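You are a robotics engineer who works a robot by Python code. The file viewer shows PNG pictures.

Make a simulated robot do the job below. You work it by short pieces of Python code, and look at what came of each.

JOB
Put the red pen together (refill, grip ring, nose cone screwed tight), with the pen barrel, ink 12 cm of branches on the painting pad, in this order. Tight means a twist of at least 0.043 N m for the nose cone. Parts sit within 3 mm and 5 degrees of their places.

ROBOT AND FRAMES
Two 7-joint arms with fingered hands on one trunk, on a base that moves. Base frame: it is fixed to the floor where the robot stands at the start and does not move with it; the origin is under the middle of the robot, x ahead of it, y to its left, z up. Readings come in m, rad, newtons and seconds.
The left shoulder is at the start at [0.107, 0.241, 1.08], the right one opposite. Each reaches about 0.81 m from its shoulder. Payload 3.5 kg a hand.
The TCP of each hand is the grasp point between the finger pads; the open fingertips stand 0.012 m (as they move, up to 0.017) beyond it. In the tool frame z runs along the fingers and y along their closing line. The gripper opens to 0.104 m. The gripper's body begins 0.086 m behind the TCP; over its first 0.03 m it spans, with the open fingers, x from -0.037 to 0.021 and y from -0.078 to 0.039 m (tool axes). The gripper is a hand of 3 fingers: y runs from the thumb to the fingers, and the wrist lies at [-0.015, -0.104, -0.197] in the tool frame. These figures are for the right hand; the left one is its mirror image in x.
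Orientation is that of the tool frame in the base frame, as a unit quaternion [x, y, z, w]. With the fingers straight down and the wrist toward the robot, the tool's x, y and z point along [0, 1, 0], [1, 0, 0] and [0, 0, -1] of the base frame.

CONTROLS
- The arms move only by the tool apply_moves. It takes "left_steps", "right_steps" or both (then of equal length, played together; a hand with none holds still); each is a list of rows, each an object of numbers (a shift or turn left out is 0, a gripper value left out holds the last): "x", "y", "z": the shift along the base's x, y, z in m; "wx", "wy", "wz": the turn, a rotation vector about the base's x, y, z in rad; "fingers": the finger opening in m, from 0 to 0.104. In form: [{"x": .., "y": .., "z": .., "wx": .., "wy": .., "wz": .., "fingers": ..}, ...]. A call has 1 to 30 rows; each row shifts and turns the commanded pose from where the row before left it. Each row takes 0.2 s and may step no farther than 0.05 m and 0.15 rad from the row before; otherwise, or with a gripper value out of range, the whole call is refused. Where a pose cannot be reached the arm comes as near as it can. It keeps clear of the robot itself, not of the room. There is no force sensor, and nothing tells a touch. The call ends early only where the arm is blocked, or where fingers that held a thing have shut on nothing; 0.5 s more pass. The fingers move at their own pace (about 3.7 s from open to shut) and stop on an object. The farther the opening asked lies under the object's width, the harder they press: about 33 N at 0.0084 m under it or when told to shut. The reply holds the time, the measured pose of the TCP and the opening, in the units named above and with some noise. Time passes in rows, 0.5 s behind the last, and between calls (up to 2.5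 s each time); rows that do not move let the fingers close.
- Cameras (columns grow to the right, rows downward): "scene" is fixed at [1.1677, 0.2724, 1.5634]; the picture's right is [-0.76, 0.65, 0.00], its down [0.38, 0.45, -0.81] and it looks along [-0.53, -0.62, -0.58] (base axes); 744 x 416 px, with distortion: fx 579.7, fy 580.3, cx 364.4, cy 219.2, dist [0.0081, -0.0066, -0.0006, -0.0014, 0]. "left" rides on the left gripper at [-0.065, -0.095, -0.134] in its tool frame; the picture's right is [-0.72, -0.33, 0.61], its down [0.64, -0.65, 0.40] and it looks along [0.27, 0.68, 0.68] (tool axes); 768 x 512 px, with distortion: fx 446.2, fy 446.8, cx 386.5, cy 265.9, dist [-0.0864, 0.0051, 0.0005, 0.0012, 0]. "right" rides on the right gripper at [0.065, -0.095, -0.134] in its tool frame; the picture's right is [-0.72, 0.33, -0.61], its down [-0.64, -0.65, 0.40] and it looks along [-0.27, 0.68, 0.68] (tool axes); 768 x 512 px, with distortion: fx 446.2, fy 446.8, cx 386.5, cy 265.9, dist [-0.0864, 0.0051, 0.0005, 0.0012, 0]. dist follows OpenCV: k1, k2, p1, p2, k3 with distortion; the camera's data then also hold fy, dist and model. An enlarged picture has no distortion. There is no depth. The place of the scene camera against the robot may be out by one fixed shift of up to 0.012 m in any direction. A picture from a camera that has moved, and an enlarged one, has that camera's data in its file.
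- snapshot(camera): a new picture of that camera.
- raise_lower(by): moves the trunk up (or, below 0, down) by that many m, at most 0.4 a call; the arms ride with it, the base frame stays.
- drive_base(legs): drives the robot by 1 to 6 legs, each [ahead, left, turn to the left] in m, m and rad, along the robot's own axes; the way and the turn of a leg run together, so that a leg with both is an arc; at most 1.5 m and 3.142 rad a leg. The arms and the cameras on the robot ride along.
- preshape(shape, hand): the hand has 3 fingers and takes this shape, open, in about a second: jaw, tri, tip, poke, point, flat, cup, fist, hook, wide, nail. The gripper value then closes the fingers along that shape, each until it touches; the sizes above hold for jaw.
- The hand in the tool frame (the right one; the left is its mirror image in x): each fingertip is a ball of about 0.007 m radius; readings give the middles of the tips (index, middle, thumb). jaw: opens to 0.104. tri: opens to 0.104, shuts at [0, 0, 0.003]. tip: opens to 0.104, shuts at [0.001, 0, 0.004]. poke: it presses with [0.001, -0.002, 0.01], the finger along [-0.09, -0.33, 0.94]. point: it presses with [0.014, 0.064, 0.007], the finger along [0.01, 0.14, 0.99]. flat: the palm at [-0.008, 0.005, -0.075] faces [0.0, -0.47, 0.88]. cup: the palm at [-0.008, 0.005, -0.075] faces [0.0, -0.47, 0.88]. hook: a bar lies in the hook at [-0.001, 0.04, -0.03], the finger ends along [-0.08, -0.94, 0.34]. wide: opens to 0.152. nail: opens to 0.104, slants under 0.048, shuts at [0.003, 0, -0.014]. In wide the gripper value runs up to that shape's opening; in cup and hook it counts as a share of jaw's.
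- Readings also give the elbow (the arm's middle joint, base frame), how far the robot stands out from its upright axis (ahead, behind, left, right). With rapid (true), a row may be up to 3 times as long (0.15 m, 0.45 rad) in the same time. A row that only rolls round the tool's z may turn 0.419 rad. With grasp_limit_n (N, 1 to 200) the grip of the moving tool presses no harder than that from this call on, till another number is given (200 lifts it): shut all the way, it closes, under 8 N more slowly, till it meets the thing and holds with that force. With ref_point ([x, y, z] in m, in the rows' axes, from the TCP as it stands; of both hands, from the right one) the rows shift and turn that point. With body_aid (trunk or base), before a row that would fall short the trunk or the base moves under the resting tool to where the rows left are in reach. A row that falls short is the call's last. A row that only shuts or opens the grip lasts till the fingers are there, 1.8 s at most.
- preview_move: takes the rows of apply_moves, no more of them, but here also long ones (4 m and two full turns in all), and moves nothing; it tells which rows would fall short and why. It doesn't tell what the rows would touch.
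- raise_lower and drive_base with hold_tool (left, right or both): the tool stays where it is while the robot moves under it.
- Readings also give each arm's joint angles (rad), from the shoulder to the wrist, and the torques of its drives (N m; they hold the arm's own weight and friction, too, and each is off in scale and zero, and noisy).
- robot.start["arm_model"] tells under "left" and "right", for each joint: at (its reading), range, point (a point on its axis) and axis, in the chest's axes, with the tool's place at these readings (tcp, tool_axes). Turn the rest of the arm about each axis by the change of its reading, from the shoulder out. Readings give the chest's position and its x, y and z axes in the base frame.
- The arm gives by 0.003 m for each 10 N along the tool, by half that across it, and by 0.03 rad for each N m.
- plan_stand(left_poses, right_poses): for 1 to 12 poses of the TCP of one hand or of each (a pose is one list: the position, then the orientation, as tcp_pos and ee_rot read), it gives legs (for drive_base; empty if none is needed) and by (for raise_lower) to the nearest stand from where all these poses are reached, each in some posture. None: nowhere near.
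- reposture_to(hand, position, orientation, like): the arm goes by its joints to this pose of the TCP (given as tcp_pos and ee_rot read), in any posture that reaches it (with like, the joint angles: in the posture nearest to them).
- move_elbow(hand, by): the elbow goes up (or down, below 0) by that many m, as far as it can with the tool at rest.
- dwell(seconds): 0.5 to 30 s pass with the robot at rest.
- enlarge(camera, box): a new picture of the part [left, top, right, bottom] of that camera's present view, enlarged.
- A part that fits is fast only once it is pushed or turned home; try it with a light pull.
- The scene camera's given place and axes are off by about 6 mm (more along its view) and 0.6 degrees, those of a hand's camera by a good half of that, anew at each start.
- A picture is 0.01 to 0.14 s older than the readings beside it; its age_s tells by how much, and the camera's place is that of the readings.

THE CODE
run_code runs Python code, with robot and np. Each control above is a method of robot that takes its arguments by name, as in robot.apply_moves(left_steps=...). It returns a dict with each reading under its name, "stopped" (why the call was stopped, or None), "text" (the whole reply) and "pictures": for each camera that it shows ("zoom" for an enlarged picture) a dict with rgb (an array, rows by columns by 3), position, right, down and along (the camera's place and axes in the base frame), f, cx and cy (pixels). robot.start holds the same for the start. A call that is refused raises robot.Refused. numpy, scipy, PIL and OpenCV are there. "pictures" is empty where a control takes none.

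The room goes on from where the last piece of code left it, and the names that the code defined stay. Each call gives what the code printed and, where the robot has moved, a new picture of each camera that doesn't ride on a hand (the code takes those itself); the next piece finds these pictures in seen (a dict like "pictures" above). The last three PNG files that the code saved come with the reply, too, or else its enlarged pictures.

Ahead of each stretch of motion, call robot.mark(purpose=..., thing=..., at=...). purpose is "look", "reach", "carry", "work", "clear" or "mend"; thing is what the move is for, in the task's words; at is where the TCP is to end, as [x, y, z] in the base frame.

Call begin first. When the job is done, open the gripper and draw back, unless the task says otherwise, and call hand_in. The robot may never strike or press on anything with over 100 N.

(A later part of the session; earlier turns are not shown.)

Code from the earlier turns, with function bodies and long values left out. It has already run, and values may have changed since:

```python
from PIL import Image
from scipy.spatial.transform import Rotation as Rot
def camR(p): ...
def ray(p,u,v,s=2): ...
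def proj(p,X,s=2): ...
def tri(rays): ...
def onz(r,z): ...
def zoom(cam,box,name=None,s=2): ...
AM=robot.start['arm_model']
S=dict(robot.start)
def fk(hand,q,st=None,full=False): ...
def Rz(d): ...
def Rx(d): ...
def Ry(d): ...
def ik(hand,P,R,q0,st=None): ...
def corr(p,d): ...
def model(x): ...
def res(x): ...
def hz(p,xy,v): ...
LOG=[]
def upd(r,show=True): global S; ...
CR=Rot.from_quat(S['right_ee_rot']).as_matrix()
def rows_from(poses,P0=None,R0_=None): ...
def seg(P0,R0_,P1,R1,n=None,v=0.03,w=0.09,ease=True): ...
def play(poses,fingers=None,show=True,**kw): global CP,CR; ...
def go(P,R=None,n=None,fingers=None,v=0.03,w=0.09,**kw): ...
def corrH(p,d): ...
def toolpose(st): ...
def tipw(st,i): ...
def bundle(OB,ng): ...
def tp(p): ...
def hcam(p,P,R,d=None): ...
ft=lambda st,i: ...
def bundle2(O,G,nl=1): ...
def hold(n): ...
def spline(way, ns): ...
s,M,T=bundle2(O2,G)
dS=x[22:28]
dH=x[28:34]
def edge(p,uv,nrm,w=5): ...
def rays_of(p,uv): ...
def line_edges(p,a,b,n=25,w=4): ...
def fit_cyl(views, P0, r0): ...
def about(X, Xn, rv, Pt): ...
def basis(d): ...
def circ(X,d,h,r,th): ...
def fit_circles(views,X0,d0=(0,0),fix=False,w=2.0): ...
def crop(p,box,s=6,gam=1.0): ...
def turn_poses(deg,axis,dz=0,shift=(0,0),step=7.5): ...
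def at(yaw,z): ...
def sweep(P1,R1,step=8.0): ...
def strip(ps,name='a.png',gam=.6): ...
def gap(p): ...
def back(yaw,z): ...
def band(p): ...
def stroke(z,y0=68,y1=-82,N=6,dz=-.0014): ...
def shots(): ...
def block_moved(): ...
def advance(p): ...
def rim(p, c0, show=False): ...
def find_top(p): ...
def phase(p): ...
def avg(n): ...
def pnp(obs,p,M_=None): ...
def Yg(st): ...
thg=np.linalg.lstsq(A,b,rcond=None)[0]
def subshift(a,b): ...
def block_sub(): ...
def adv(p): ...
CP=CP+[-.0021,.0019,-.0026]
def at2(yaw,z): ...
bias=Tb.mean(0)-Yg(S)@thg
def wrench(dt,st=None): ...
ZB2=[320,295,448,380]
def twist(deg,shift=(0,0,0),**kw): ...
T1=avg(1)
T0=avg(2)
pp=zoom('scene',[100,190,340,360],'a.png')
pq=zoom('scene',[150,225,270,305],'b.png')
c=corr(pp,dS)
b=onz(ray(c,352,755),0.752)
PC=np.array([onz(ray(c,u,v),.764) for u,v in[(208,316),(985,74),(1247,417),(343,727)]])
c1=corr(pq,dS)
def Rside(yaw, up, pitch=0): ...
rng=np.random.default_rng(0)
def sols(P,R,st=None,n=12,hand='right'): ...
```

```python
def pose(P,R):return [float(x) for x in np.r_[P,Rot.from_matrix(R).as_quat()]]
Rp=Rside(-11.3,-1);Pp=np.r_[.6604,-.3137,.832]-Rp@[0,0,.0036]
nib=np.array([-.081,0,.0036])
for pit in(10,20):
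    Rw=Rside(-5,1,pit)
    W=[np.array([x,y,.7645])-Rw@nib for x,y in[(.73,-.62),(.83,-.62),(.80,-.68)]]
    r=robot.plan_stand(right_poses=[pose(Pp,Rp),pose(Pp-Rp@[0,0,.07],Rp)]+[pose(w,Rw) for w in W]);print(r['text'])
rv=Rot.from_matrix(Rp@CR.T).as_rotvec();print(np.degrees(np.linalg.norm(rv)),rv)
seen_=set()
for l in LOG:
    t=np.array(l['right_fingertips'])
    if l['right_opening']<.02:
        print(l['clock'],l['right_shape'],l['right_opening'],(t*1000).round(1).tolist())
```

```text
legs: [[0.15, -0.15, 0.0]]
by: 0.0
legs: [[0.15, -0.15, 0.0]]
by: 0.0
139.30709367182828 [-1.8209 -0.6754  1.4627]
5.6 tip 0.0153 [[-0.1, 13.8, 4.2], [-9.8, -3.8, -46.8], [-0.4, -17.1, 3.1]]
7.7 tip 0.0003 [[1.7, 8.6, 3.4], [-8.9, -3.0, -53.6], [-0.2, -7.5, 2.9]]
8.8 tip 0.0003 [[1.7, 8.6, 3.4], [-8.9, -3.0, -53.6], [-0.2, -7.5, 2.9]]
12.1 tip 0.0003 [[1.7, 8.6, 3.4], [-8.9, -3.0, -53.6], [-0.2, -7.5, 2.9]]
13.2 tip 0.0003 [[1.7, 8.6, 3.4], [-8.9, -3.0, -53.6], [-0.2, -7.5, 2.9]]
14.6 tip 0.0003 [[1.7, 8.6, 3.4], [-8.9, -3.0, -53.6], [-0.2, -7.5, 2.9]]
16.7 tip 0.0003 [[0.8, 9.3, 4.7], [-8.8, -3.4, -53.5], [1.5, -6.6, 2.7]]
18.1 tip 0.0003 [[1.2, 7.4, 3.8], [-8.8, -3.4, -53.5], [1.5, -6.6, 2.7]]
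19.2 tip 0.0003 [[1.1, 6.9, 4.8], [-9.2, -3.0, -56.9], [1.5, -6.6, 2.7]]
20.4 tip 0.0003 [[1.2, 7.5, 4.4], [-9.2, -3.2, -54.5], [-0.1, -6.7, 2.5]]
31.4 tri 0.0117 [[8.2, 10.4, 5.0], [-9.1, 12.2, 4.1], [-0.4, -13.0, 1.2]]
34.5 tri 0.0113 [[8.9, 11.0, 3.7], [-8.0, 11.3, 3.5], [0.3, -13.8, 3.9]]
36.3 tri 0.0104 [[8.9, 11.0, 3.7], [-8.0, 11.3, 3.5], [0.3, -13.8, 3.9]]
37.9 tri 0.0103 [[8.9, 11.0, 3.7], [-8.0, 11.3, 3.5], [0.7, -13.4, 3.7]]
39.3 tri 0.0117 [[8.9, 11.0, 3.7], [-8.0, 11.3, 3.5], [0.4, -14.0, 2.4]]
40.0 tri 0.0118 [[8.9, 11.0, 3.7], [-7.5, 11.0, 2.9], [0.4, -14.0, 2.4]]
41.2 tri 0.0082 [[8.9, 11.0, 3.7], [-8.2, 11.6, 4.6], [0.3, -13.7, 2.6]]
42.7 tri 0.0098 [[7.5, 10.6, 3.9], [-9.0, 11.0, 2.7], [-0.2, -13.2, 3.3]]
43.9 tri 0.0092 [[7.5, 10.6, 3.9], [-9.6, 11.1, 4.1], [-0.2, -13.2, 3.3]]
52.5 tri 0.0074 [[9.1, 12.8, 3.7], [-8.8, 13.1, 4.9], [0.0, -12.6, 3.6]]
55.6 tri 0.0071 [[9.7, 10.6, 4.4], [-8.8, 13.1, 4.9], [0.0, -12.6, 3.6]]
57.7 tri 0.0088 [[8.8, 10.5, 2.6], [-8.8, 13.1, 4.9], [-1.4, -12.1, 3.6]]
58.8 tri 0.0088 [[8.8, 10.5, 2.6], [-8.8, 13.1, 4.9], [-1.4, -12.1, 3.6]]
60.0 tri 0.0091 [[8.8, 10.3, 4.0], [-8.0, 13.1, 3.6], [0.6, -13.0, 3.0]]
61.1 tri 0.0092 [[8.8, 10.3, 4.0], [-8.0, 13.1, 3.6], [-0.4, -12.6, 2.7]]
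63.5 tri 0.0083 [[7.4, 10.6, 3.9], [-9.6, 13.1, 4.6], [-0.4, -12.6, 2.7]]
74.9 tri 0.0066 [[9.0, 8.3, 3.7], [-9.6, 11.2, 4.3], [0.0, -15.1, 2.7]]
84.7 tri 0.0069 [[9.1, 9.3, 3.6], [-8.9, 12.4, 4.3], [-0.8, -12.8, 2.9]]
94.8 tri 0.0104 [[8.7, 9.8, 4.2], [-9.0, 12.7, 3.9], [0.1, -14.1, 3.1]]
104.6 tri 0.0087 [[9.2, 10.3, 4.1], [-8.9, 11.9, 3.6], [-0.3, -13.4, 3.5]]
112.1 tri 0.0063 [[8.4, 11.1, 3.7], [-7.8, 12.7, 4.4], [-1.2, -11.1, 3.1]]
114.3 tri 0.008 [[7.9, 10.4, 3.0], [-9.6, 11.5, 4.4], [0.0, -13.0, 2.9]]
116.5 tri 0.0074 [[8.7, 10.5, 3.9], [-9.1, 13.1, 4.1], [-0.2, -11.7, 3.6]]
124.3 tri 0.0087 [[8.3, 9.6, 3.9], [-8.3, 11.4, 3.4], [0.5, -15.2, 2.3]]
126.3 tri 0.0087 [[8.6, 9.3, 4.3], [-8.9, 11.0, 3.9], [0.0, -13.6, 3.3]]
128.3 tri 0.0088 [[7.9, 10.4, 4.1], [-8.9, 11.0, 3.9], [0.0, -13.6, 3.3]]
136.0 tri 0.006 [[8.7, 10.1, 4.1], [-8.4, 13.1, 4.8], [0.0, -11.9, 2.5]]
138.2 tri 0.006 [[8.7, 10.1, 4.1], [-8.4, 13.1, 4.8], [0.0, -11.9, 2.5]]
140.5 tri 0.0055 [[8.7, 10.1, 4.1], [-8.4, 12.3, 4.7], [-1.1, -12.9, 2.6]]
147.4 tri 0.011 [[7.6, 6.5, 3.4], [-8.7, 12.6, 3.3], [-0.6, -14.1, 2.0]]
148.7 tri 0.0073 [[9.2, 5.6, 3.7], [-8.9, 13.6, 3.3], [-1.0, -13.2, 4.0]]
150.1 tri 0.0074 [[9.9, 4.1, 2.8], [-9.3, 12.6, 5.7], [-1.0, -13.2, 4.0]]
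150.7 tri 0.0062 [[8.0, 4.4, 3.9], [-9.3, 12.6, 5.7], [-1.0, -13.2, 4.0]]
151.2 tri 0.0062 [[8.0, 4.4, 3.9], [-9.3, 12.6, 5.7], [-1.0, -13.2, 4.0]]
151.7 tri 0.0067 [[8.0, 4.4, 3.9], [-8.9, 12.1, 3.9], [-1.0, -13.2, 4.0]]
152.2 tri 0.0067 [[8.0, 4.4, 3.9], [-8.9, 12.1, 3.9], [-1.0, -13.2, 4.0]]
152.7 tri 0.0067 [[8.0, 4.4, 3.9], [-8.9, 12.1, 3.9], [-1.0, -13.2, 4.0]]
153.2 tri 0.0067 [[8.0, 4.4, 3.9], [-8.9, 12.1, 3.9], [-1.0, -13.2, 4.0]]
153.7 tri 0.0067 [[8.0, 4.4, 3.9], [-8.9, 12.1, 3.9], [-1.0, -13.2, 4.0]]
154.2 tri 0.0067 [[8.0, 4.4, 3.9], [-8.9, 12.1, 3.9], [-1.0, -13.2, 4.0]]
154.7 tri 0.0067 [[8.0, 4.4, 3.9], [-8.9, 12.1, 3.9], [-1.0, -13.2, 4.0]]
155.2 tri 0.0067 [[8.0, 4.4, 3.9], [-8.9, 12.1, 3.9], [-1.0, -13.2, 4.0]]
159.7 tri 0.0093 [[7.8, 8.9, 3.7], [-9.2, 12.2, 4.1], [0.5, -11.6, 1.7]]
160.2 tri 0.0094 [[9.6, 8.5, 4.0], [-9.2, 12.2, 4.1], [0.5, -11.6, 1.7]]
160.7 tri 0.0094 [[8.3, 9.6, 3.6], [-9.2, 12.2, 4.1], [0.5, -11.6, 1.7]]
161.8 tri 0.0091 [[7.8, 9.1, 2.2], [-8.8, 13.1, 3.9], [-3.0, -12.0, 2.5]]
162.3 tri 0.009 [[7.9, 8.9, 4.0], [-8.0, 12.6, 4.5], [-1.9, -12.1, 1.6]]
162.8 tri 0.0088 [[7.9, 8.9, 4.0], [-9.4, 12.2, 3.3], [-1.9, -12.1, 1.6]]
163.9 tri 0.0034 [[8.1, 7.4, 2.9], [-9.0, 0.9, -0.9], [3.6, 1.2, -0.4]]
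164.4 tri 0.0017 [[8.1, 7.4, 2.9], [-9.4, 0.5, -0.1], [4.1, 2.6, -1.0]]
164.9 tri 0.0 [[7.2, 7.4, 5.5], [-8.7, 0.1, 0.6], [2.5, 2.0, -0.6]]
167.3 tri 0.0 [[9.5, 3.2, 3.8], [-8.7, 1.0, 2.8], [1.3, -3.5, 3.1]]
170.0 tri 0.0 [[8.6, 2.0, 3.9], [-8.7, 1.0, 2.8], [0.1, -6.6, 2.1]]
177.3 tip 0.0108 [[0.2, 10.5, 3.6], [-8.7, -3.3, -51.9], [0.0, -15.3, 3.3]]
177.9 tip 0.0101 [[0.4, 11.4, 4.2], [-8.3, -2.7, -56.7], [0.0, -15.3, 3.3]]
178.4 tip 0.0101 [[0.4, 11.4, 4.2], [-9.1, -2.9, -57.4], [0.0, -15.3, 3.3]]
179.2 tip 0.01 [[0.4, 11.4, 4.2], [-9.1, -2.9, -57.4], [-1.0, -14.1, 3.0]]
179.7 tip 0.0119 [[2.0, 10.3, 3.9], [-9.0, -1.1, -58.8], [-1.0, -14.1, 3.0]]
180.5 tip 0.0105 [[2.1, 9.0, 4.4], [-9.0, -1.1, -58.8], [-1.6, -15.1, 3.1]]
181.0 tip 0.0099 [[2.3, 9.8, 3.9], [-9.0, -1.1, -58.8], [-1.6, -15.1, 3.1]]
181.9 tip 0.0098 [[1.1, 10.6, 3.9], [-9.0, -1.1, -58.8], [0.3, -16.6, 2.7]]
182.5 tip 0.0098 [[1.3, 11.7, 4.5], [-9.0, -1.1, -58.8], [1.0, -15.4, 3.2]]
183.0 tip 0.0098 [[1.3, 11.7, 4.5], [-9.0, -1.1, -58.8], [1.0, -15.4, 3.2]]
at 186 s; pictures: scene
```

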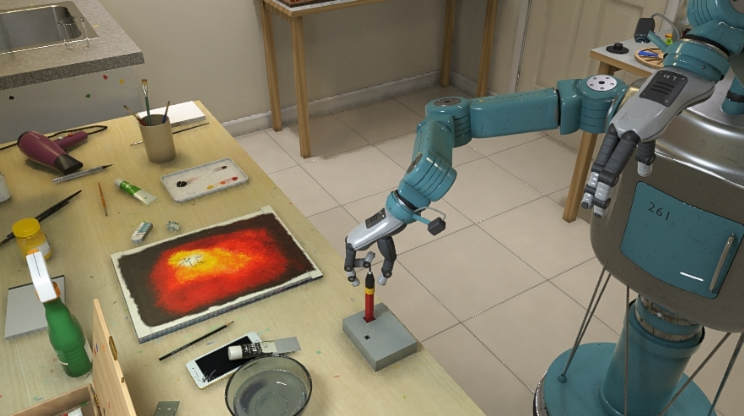

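```python
HS=np.array([[0,.023,.004,.008],[0,.035,-.02,.01],[0,.04,-.04,.011],[0,.04,-.08,.015],[0,-.023,.003,.008],[0,-.035,-.02,.012],[0,-.045,-.06,.016],[-.009,0,-.04,.009],[-.008,0,-.095,.03],[-.01,-.05,-.14,.035],[.07,-.105,-.145,.035],[-.015,-.104,-.197,.05]])
def clear_pen(P,R):
    X=P+HS[:,:3]@R.T;z=np.clip(X[:,2],.78,.913);rad=np.where(z>.894,.003,.009)
    d=np.linalg.norm(X-np.c_[np.full(len(X),.6604),np.full(len(X),-.3137),z],axis=1)-HS[:,3]-rad
    e=(X[:,:2]-[.60,-.3])@np.array([np.cos(np.radians(-9.5)),np.sin(np.radians(-9.5))])
    t=np.hypot(np.maximum(-e,0),np.maximum(X[:,2]-.752,0))-HS[:,3]
    return round(d.min()*1000),int(d.argmin()),round(t.min()*1000),int(t.argmin())
def part(Ra,Rb,t):return Rot.from_rotvec(Rot.from_matrix(Rb@Ra.T).as_rotvec()*t).as_matrix()@Ra
Ppre=Pp-Rp@[0,0,.055]+[0,0,.004]
path=spline([(CP+[-.016,-.017,.028],CR),(np.array([.612,-.335,.905]),part(CR,Rp,.3)),(Ppre,Rp)],[3,7,16])
def check(path,st=None,q=None,every=2):
    q=np.array(S['right_joint angles']) if q is None else q
    rows=rows_from(path);print('max step',max(np.linalg.norm([r['x'],r['y'],r['z']]) for r in rows[1:]),max(np.linalg.norm([r['wx'],r['wy'],r['wz']]) for r in rows[1:]))
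    for i,(P,R) in enumerate(path):
        q,e=ik('right',P,R,q,st)
        if i%every==every-1 or i==len(path)-1:print(i,P.round(3),q.round(2),round(e,3),fk('right',q,st,full=True)[2][3].round(2),clear_pen(P,R))
    return q
q=check(path+seg(Ppre,Rp,Pp,Rp,4))
print(robot.preview_move(right_steps=rows_from(path+seg(Ppre,Rp,Pp,Rp,4)))['text'])
```

```text
max step 0.018956184058573175 0.1417154422179146
1 [ 0.651 -0.328  0.896] [ 1.6   0.87 -1.23  1.63  0.83 -1.51  1.39] 0.0 [ 0.32 -0.45  1.04] (10, 4, 132, 0)
3 [ 0.639 -0.333  0.904] [ 1.61  0.91 -1.22  1.7   0.83 -1.53  1.38] 0.0 [ 0.31 -0.46  1.05] (22, 0, 140, 0)
5 [ 0.628 -0.334  0.905] [ 1.6   0.96 -1.27  1.83  0.72 -1.52  1.34] 0.0 [ 0.3  -0.47  1.05] (24, 0, 138, 4)
7 [ 0.618 -0.335  0.905] [ 1.59  1.01 -1.34  1.98  0.55 -1.49  1.26] 0.0 [ 0.29 -0.48  1.05] (25, 0, 136, 4)
9 [ 0.612 -0.335  0.905] [ 1.58  1.06 -1.41  2.08  0.36 -1.44  1.17] 0.0 [ 0.28 -0.49  1.04] (24, 1, 133, 4)
11 [ 0.61  -0.334  0.902] [ 1.55  1.1  -1.49  2.15  0.17 -1.36  1.09] 0.0 [ 0.27 -0.5   1.04] (23, 1, 129, 4)
13 [ 0.608 -0.33   0.894] [ 1.51  1.14 -1.57  2.18 -0.07 -1.26  1.  ] 0.0 [ 0.25 -0.5   1.03] (22, 0, 121, 4)
15 [ 0.606 -0.325  0.883] [ 1.45  1.18 -1.66  2.18 -0.35 -1.12  0.94] 0.0 [ 0.24 -0.51  1.03] (18, 0, 112, 4)
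17 [ 0.605 -0.319  0.87 ] [ 1.41  1.21 -1.73  2.13 -0.63 -0.97  0.92] 0.0 [ 0.23 -0.51  1.02] (23, 0, 101, 4)
19 [ 0.604 -0.313  0.858] [ 1.38  1.23 -1.78  2.06 -0.9  -0.85  0.93] 0.0 [ 0.22 -0.52  1.02] (30, 0, 92, 5)
21 [ 0.604 -0.307  0.847] [ 1.36  1.23 -1.81  1.98 -1.14 -0.76  0.98] 0.0 [ 0.22 -0.52  1.02] (36, 0, 82, 5)
23 [ 0.603 -0.304  0.839] [ 1.36  1.23 -1.83  1.93 -1.31 -0.71  1.03] 0.0 [ 0.22 -0.52  1.02] (41, 0, 76, 5)
25 [ 0.603 -0.302  0.836] [ 1.36  1.22 -1.84  1.91 -1.37 -0.69  1.05] 0.0 [ 0.22 -0.52  1.02] (42, 0, 74, 5)
27 [ 0.63  -0.308  0.834] [ 1.38  1.17 -1.83  1.8  -1.41 -0.66  1.14] 0.0 [ 0.23 -0.51  1.01] (19, 0, 70, 5)
29 [ 0.657 -0.313  0.832] [ 1.4   1.11 -1.82  1.68 -1.46 -0.63  1.23] 0.0 [ 0.25 -0.5   1.01] (6, 0, 56, 10)
every row is in reach
right fingertips at the last pose, as now bent (base frame): [[0.665, -0.291, 0.832], [0.608, -0.307, 0.841], [0.654, -0.336, 0.832]]
at 186 s; pictures: scene
```

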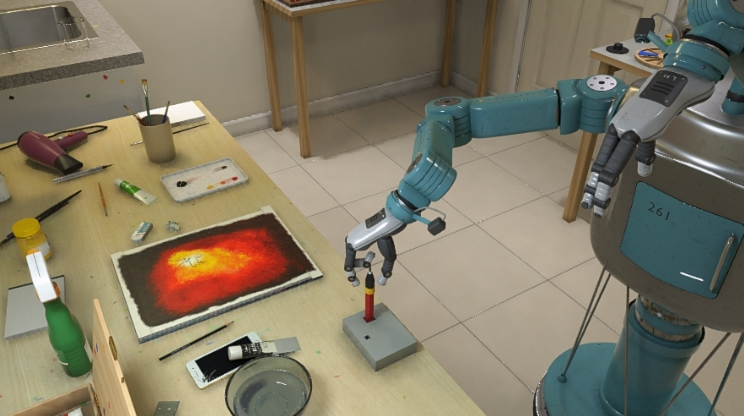

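```python
path=spline([(CP+[-.015,-.018,.028],CR),(np.array([.607,-.337,.908]),part(CR,Rp,.3)),(Ppre,Rp)],[3,7,16])
robot.mark(purpose='reach',thing='pen barrel',at=Pp.tolist())
r=play(path)
r=upd(robot.preshape(shape='tri',hand='right'))
ph=robot.snapshot(camera='right')['pictures']['right'];Image.fromarray(ph['rgb']).resize((1536,1024),Image.LANCZOS).save('b.png')
pa=zoom('scene',[300,240,500,380],'a.png')
```

```text
t 191.4 stopped None tcp [0.6002, -0.3017, 0.8352] err mm [-2.7  0.5 -0.8] rot err deg [-0.1  -0.15  0.02]
 open 0.0286 tips [[0.0002, 0.0232, 0.0049], [-0.009, -0.0045, -0.0478], [-0.0006, -0.0232, 0.0026]]
 q [1.311, 1.227, -1.791, 1.901, -1.391, -0.682, 1.056] tq [6.34, 4.31, 4.73, 1.55, -0.27, -0.72, 0.03] base [-0.0021, 0.0014, -0.001] chest [0.0871, -0.0009, 1.0862]
t 192.3 stopped None tcp [0.6003, -0.3016, 0.8354] err mm [-2.6  0.6 -0.6] rot err deg [ 0.06 -0.17  0.02]
 open 0.0939 tips [[0.0074, 0.057, 0.0031], [-0.0095, 0.0521, 0.0047], [0.0005, -0.0588, 0.0025]]
 q [1.311, 1.227, -1.791, 1.901, -1.391, -0.682, 1.056] tq [6.19, 5.13, 4.8, 1.77, -0.29, -0.7, 0.0] base [-0.0021, 0.0014, -0.001] chest [0.0871, -0.0009, 1.0862]
at 192 s; pictures: scene, b.png, a.png
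```

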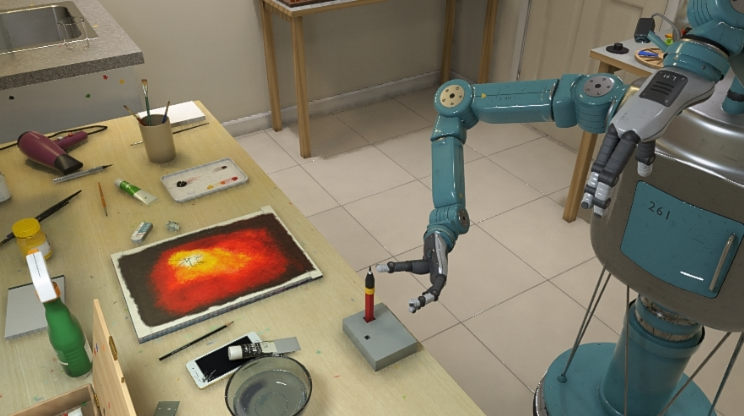

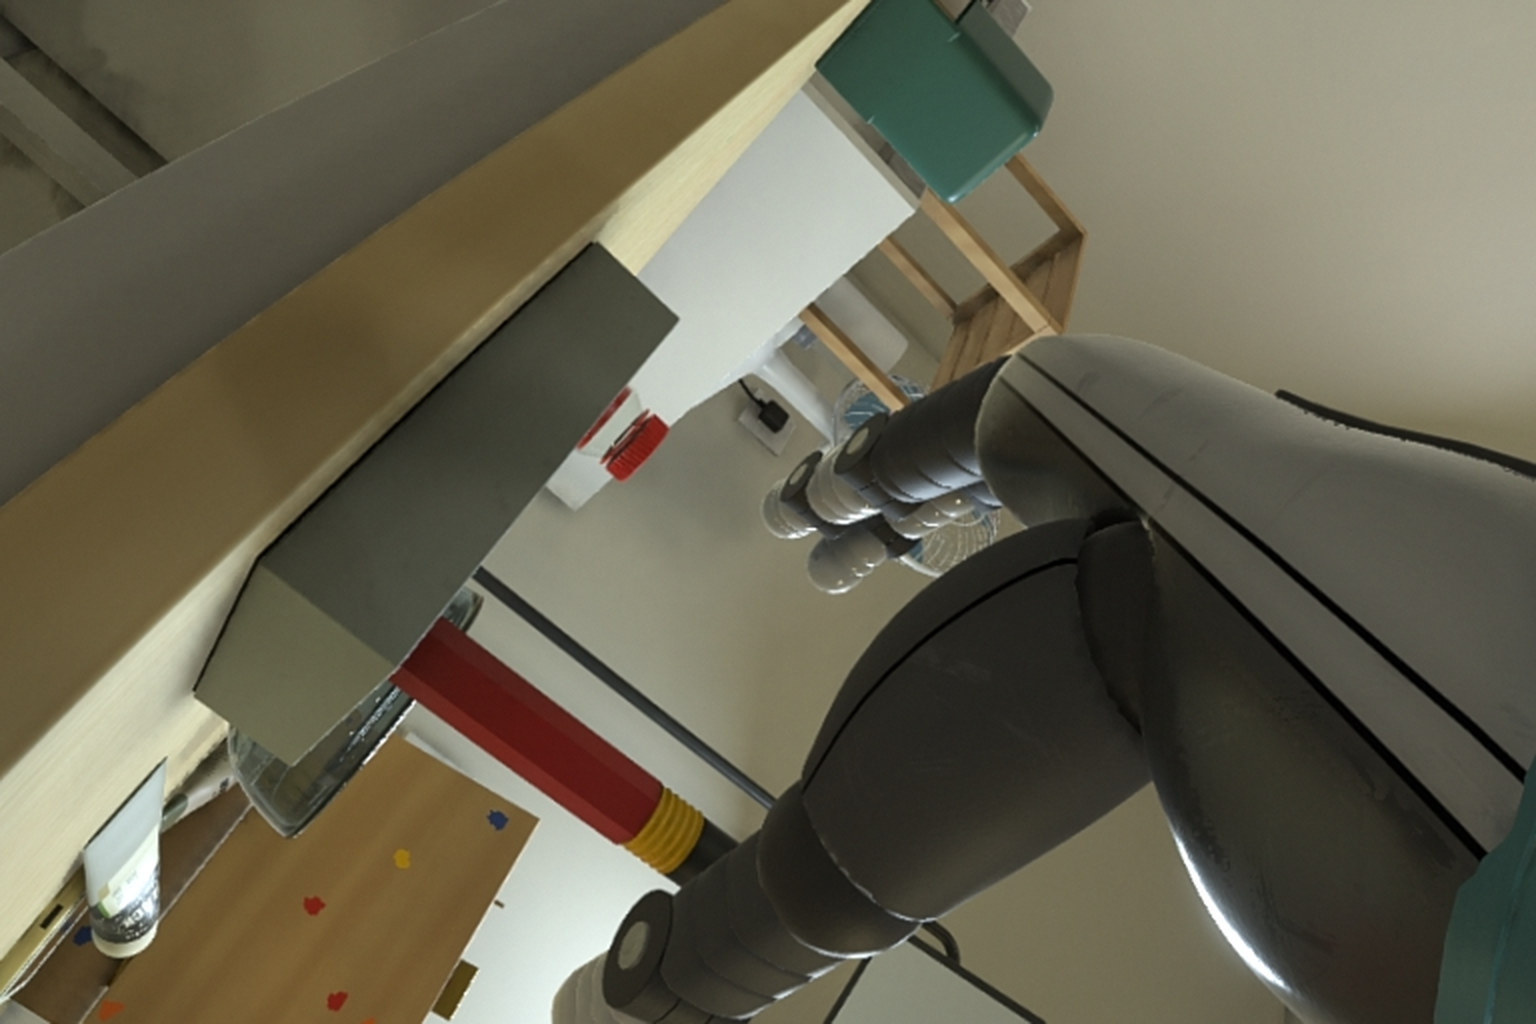

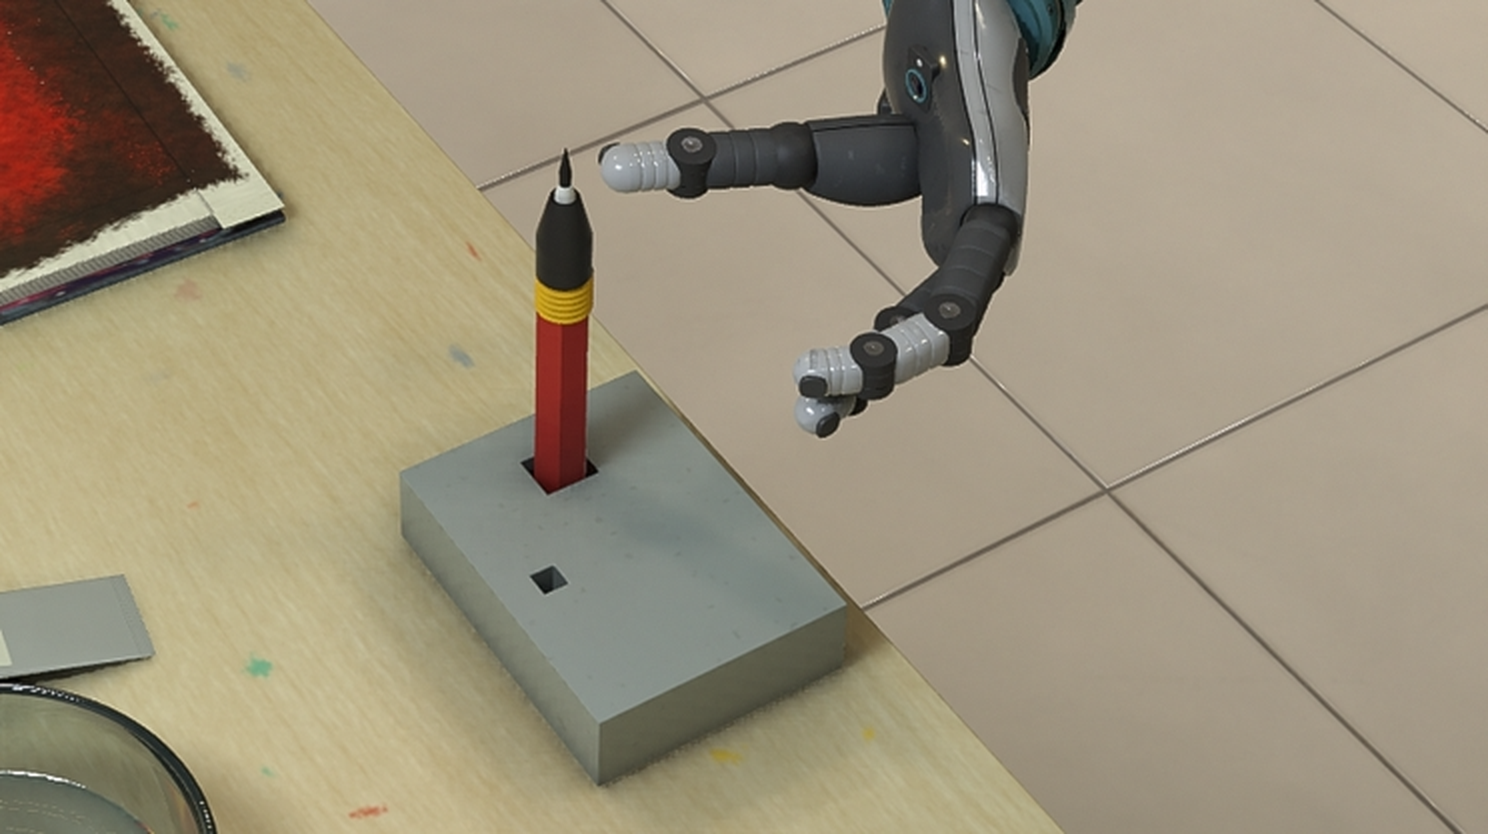

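```python
print(M)
pz=zoom('right',[60,110,490,450],'b.png')
c=hcam(pz,np.array([.6003,-.3016,.8354]),CR)
im=Image.open('b.png');print(im.size)
print({k:proj(c,v)[0].round(0).tolist() for k,v in M.items()})
```

```text
{'c_pp': array([ 0.7192, -0.2272,  0.7809]), 'b_pp': array([ 0.7192, -0.2272,  0.7518]), 's_pp': array([ 0.6711, -0.3068,  0.7809]), 'r_pp': array([ 0.6991, -0.2759,  0.7809]), 'c_mp': array([ 0.6311, -0.2131,  0.7809]), 'b_mp': array([ 0.6311, -0.2131,  0.7518]), 's_mp': array([ 0.6519, -0.3037,  0.7809]), 'r_mp': array([ 0.6902, -0.2744,  0.7809]), 'c_mm': array([ 0.6122, -0.3308,  0.7809]), 'b_mm': array([ 0.6122, -0.3308,  0.7518]), 's_mm': array([ 0.6493, -0.3202,  0.7809]), 'r_mm': array([ 0.6888, -0.2833,  0.7809]), 'c_pm': array([ 0.7003, -0.3449,  0.7809]), 'b_pm': array([ 0.7003, -0.3449,  0.7518]), 's_pm': array([ 0.6685, -0.3233,  0.7809]), 'r_pm': array([ 0.6977, -0.2847,  0.7809]), 'ring': array([ 0.6759, -0.2398,  0.7939]), 'cone': array([ 0.6613, -0.2776,  0.811 ]), 'barrel': array([ 0.6602, -0.3135,  0.8727]), 'tip': array([ 0.694 , -0.2796,  0.8549])}
(1536, 1024)
{'c_pp': [784.0, 385.0], 'b_pp': [684.0, 301.0], 's_pp': [605.0, 611.0], 'r_pp': [676.0, 517.0], 'c_mp': [985.0, 178.0], 'b_mp': [863.0, 64.0], 's_mp': [644.0, 574.0], 'r_mp': [693.0, 501.0], 'c_mm': [580.0, 675.0], 'b_mm': [373.0, 526.0], 's_mm': [578.0, 654.0], 'r_mm': [666.0, 533.0], 'c_pm': [423.0, 814.0], 'b_pm': [272.0, 715.0], 's_pm': [541.0, 688.0], 'r_pm': [650.0, 549.0], 'ring': [868.0, 400.0], 'cone': [858.0, 578.0], 'barrel': [1016.0, 941.0], 'tip': [955.0, 744.0]}
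at 192 s; pictures: b.png
```

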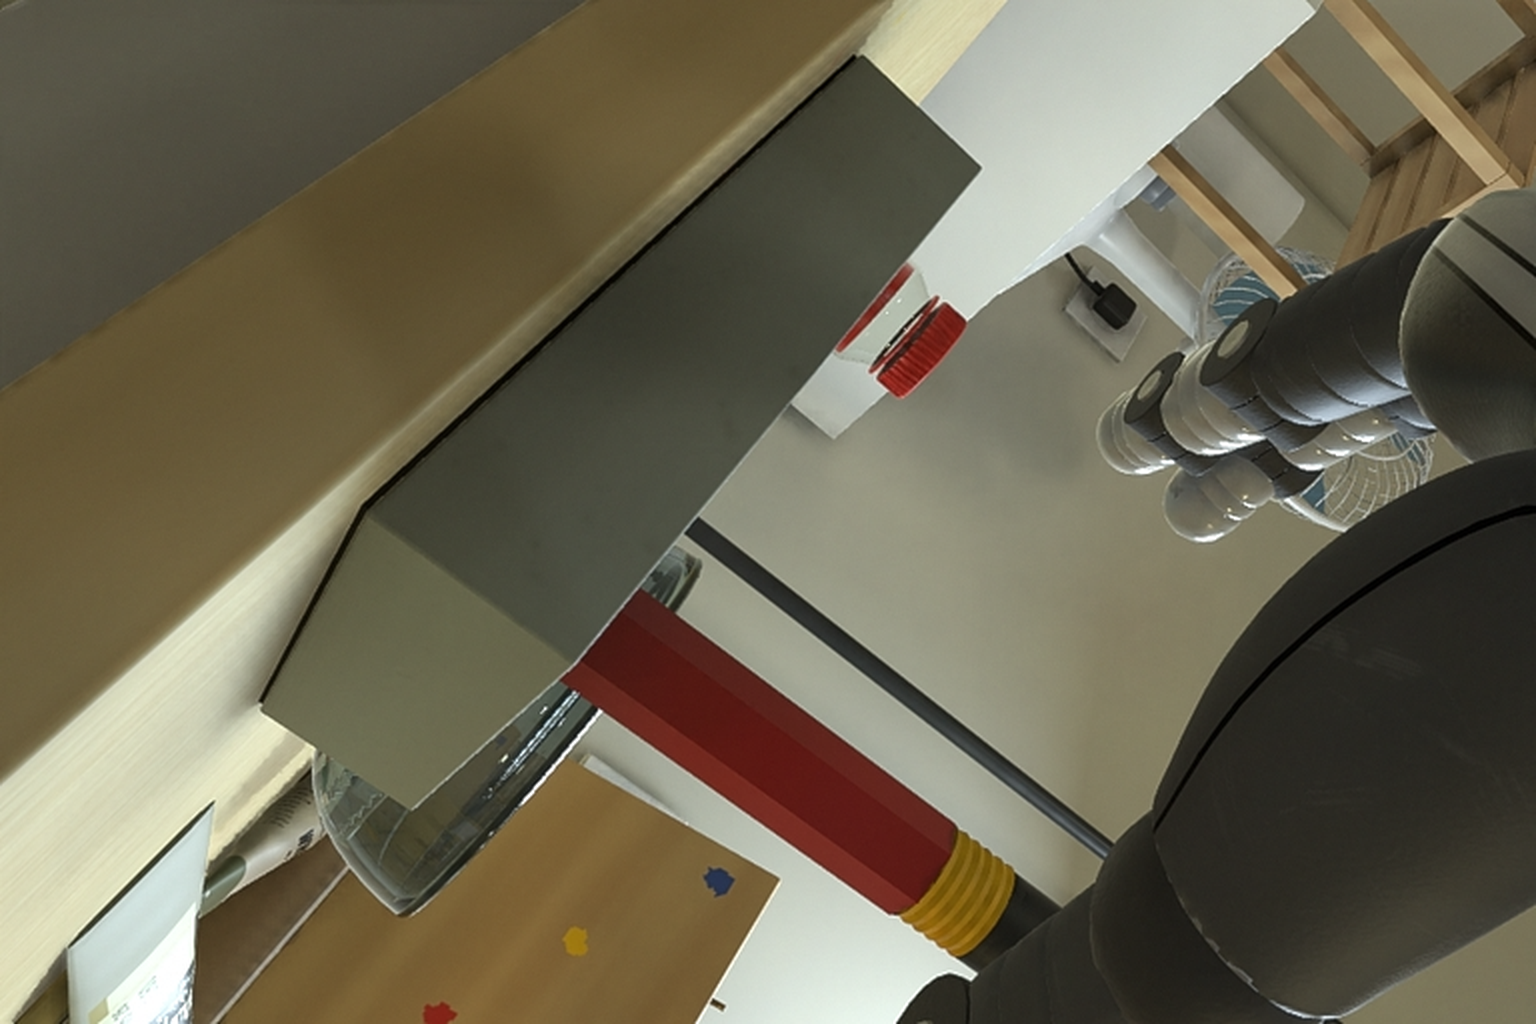

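```python
obs=[('b_mp',859,58),('c_mp',981,167),('b_mm',363,510),('c_mm',572,665),('b_pm',260,707),('c_pm',414,810)]
Pe,Re=pnp(obs,pz);print(Pe,tp(pz)[0],np.degrees(Rot.from_matrix(Re@CR.T).as_rotvec()))
ps=zoom('scene',[320,255,440,335],'a.png')
c=hcam(pz,Pe,Re);cs=corr(ps,dS)
print(proj(c,[[.6604,-.3137,z] for z in(.785,.8504,.8634)]),proj(cs,[[.6604,-.3137,z] for z in(.785,.8504,.8634,.913)]))
print({k:proj(cs,v)[0].round(0).tolist() for k,v in M.items() if k[0] in 'cs'})
```

```text
pnp d [-0.0015  0.0004  0.001  -0.0017 -0.0026  0.0054] res [ 0.3 -3.  -0.2  3.3 -0.3  2.   0.7 -1.1  0.3  0.5 -0.7 -1.6]
[ 0.6014 -0.3018  0.837 ] [ 0.6007 -0.3015  0.8351] [-0.0959 -0.1506  0.3107]
[[605.3808 640.0388]
 [915.2071 867.9826]
 [970.9801 909.0156]] [[629.0974 646.6837]
 [631.058  379.8552]
 [631.4646 324.5139]
 [633.0714 105.8416]]
{'c_pp': [703.0, 1110.0], 's_pp': [609.0, 712.0], 'c_mp': [1135.0, 901.0], 's_mp': [700.0, 671.0], 'c_mm': [763.0, 493.0], 's_mm': [651.0, 615.0], 'c_pm': [350.0, 672.0], 's_pm': [561.0, 655.0], 'cone': [761.0, 655.0]}
at 192 s; pictures: a.png
```

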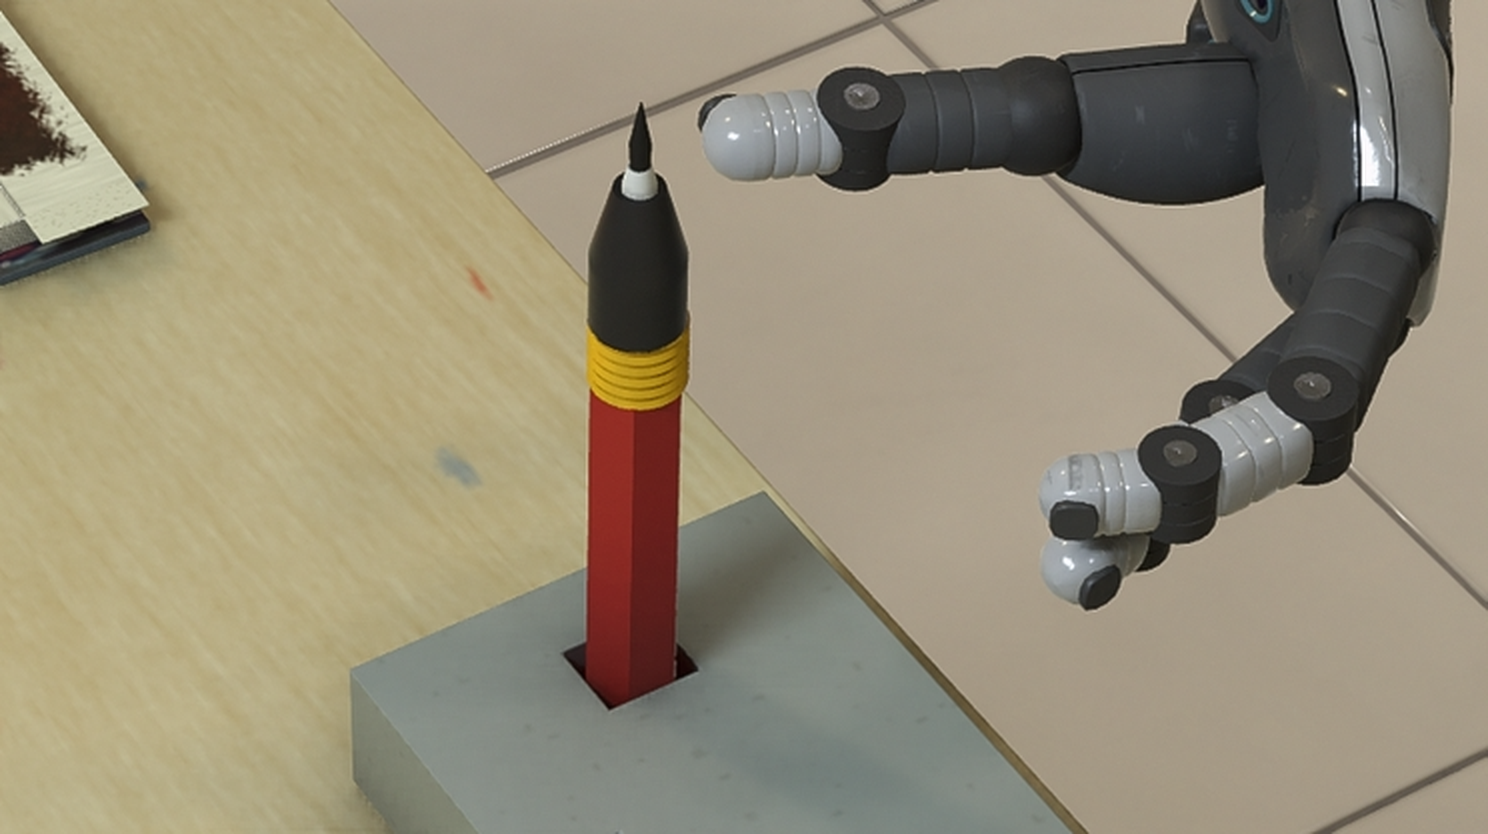

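```python
CP=np.array([.601,-.3017,.836])
Pp=np.r_[.6598,-.3132,.8335]-Rp@[0,-.001,.0033]
robot.mark(purpose='reach',thing='pen barrel',at=Pp.tolist())
r=go(Pp,Rp,n=9,fingers=0.028)
Tb=np.array(r['right_joint torques'])
ps=zoom('scene',[320,255,440,335],'a.png');pz=zoom('right',[40,110,490,430],'b.png')
c=hcam(pz,CP,CR);print(proj(c,[[.6598,-.3132,z] for z in(.785,.8335,.8504,.8634)]))
print({k:proj(c,v)[0].round(0).tolist() for k,v in M.items() if k[0] in 'cb'})
```

```text
t 194.8 stopped None tcp [0.6571, -0.313, 0.8338] err mm [ 0.3 -1.4  0.3] rot err deg [ 0.06 -0.17  0.02]
 open 0.026 tips [[0.0082, 0.0211, 0.003], [-0.0086, 0.0213, 0.0041], [0.0003, -0.0209, 0.0035]]
 q [1.375, 1.11, -1.791, 1.676, -1.473, -0.62, 1.237] tq [7.63, 4.59, 5.17, 1.21, -0.08, -0.79, -0.06] base [-0.0021, 0.0014, -0.001] chest [0.0872, -0.0009, 1.0859]
[[ 809.091   556.5366]
 [1097.5818  786.3685]
 [1188.4292  858.7438]
 [1255.2935  912.0126]]
{'c_pp': [953.0, 287.0], 'b_pp': [835.0, 181.0], 'c_mp': [1251.0, -15.0], 'b_mp': [1106.0, -170.0], 'c_mm': [830.0, 545.0], 'b_mm': [547.0, 318.0], 'c_pm': [548.0, 785.0], 'b_pm': [356.0, 652.0], 'cone': [1093.0, 490.0], 'barrel': [1299.0, 951.0]}
at 195 s; pictures: scene, a.png, b.png
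```

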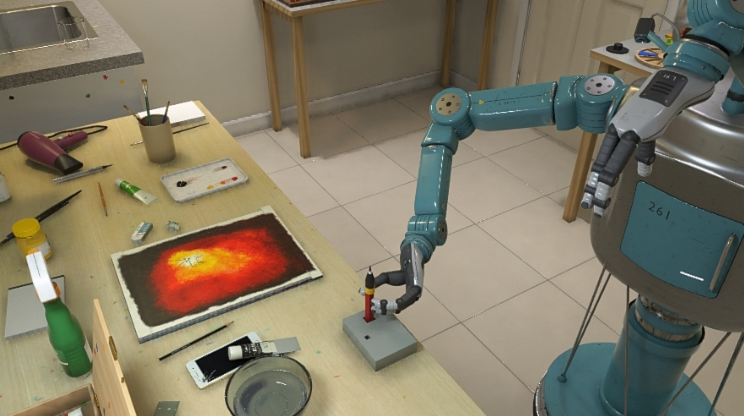

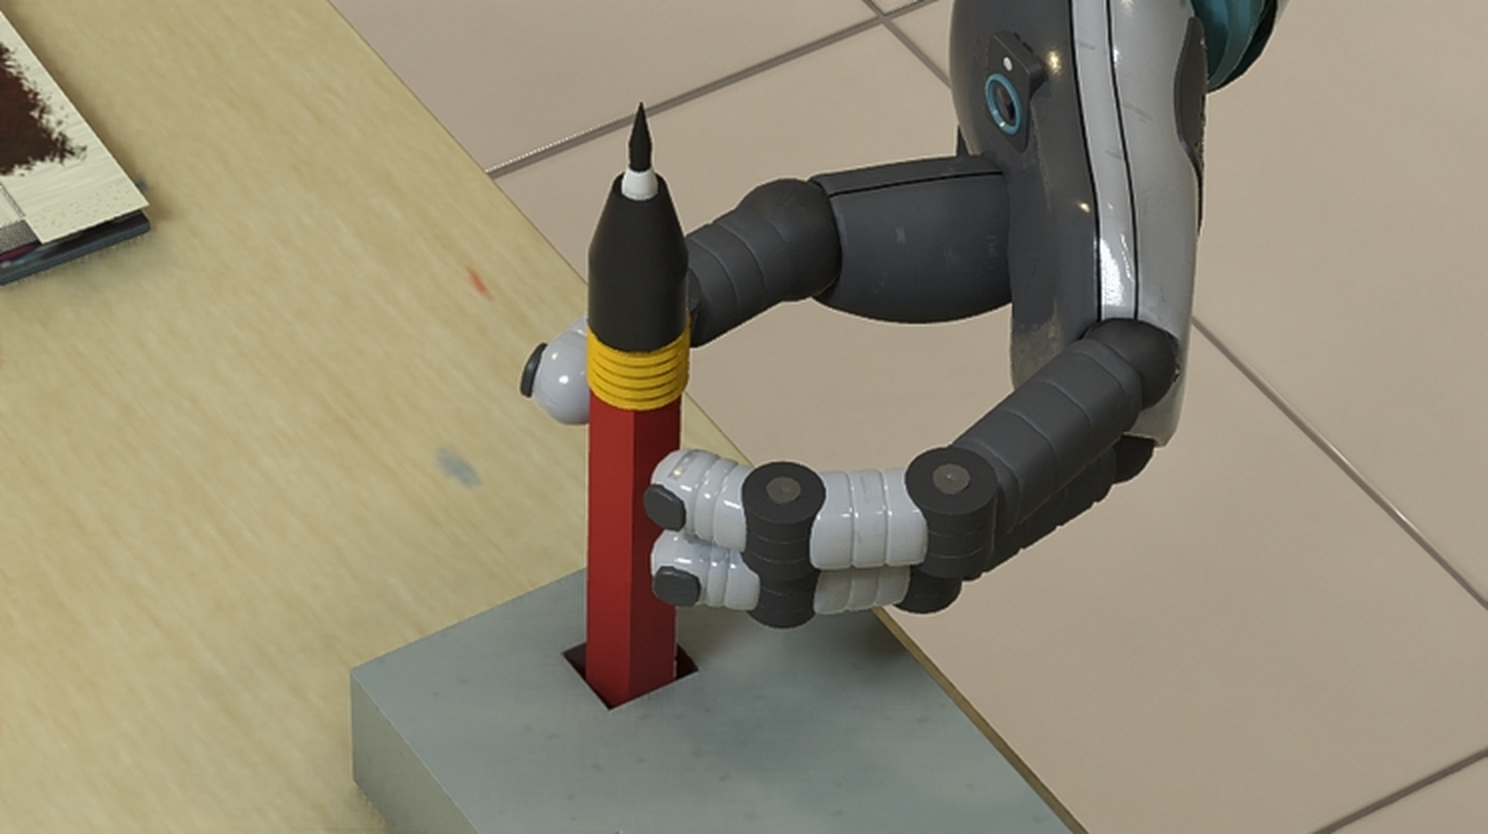

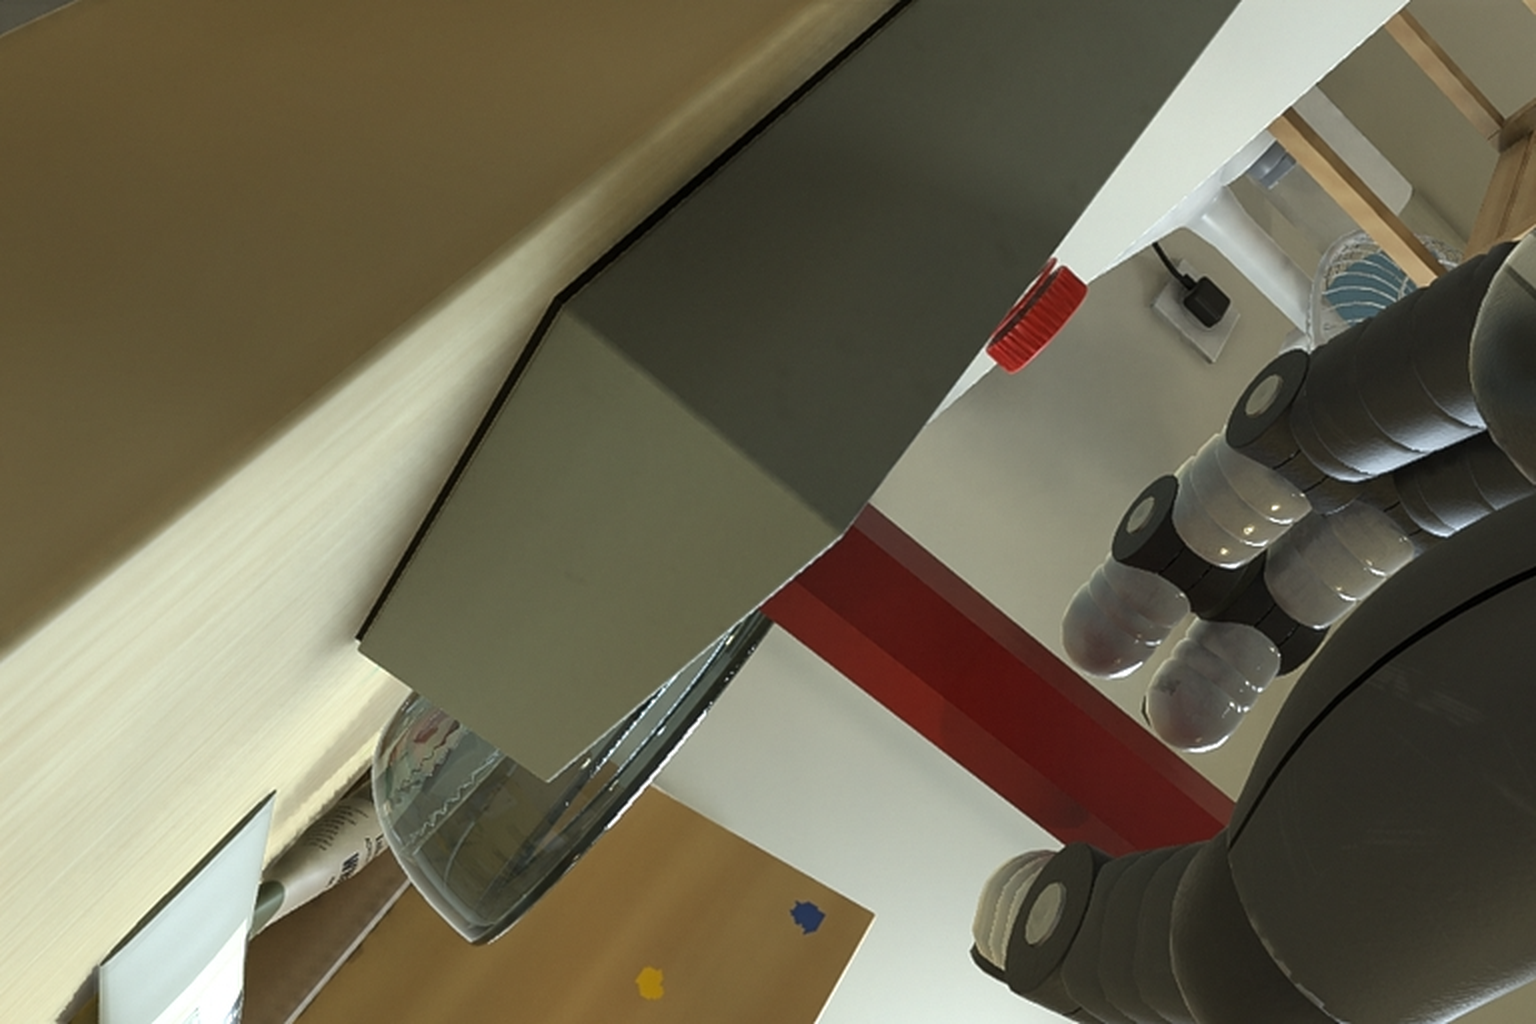

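```python
Pe,Re=pnp([('b_mm',557,301),('c_mm',843,534),('b_pm',355,645),('c_pm',550,782)],pz);print(Pe)
print('pen in tool',Re.T@(np.r_[.6598,-.3132,.8335]-Pe))
pen_ref_scene=ps
r=play([(CP,CR)],fingers=0.0,grasp_limit_n=15)
wrench(np.array(r['right_joint torques'])-Tb)
ps=zoom('scene',[320,255,440,335],'a.png');pz=zoom('right',[40,110,490,430],'b.png');pz_grasp=pz
print(block_sub())
```

```text
pnp d [ 0.0019 -0.0003  0.0001 -0.0018 -0.0037  0.0054] res [ 0.3  0.5 -0.3 -0.   0.7  0.7 -0.8 -1.2]
[ 0.6586 -0.3118  0.8336]
pen in tool [ 0.0001 -0.0011  0.0014]
t 196.3 stopped None tcp [0.6574, -0.3135, 0.8335] err mm [ 0.6 -1.9  0. ] rot err deg [-0.1  -0.15  0.02]
 open 0.0093 tips [[0.0079, 0.0129, 0.0043], [-0.0091, 0.013, 0.0034], [-0.0002, -0.0134, 0.0036]]
 q [1.375, 1.108, -1.791, 1.672, -1.473, -0.62, 1.237] tq [7.7, 2.83, 5.45, 1.41, -0.29, -0.71, 0.02] base [-0.0021, 0.0014, -0.001] chest [0.0872, -0.001, 1.0859]
tool wrench [ 0.174   2.2166  1.0218 -0.018  -0.0017  0.0662] +- [0.1294 0.2959 0.4693 0.0294 0.01   0.0121] res [ 1.4  0.8 -0.4  3.   2.2  0.2 -0.5 -0.6 -0.2]
219.0 219.0 3454.2 3454.2
[[-1.5299999713897705, -0.6299999952316284], [-0.25, -0.05000000074505806], [-0.1599999964237213, -0.7099999785423279], [-0.699999988079071, -0.8299999833106995], [0.029999999329447746, -0.019999999552965164], [-0.8600000143051147, -1.0800000429153442]]
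at 196 s; pictures: scene, a.png, b.png
```

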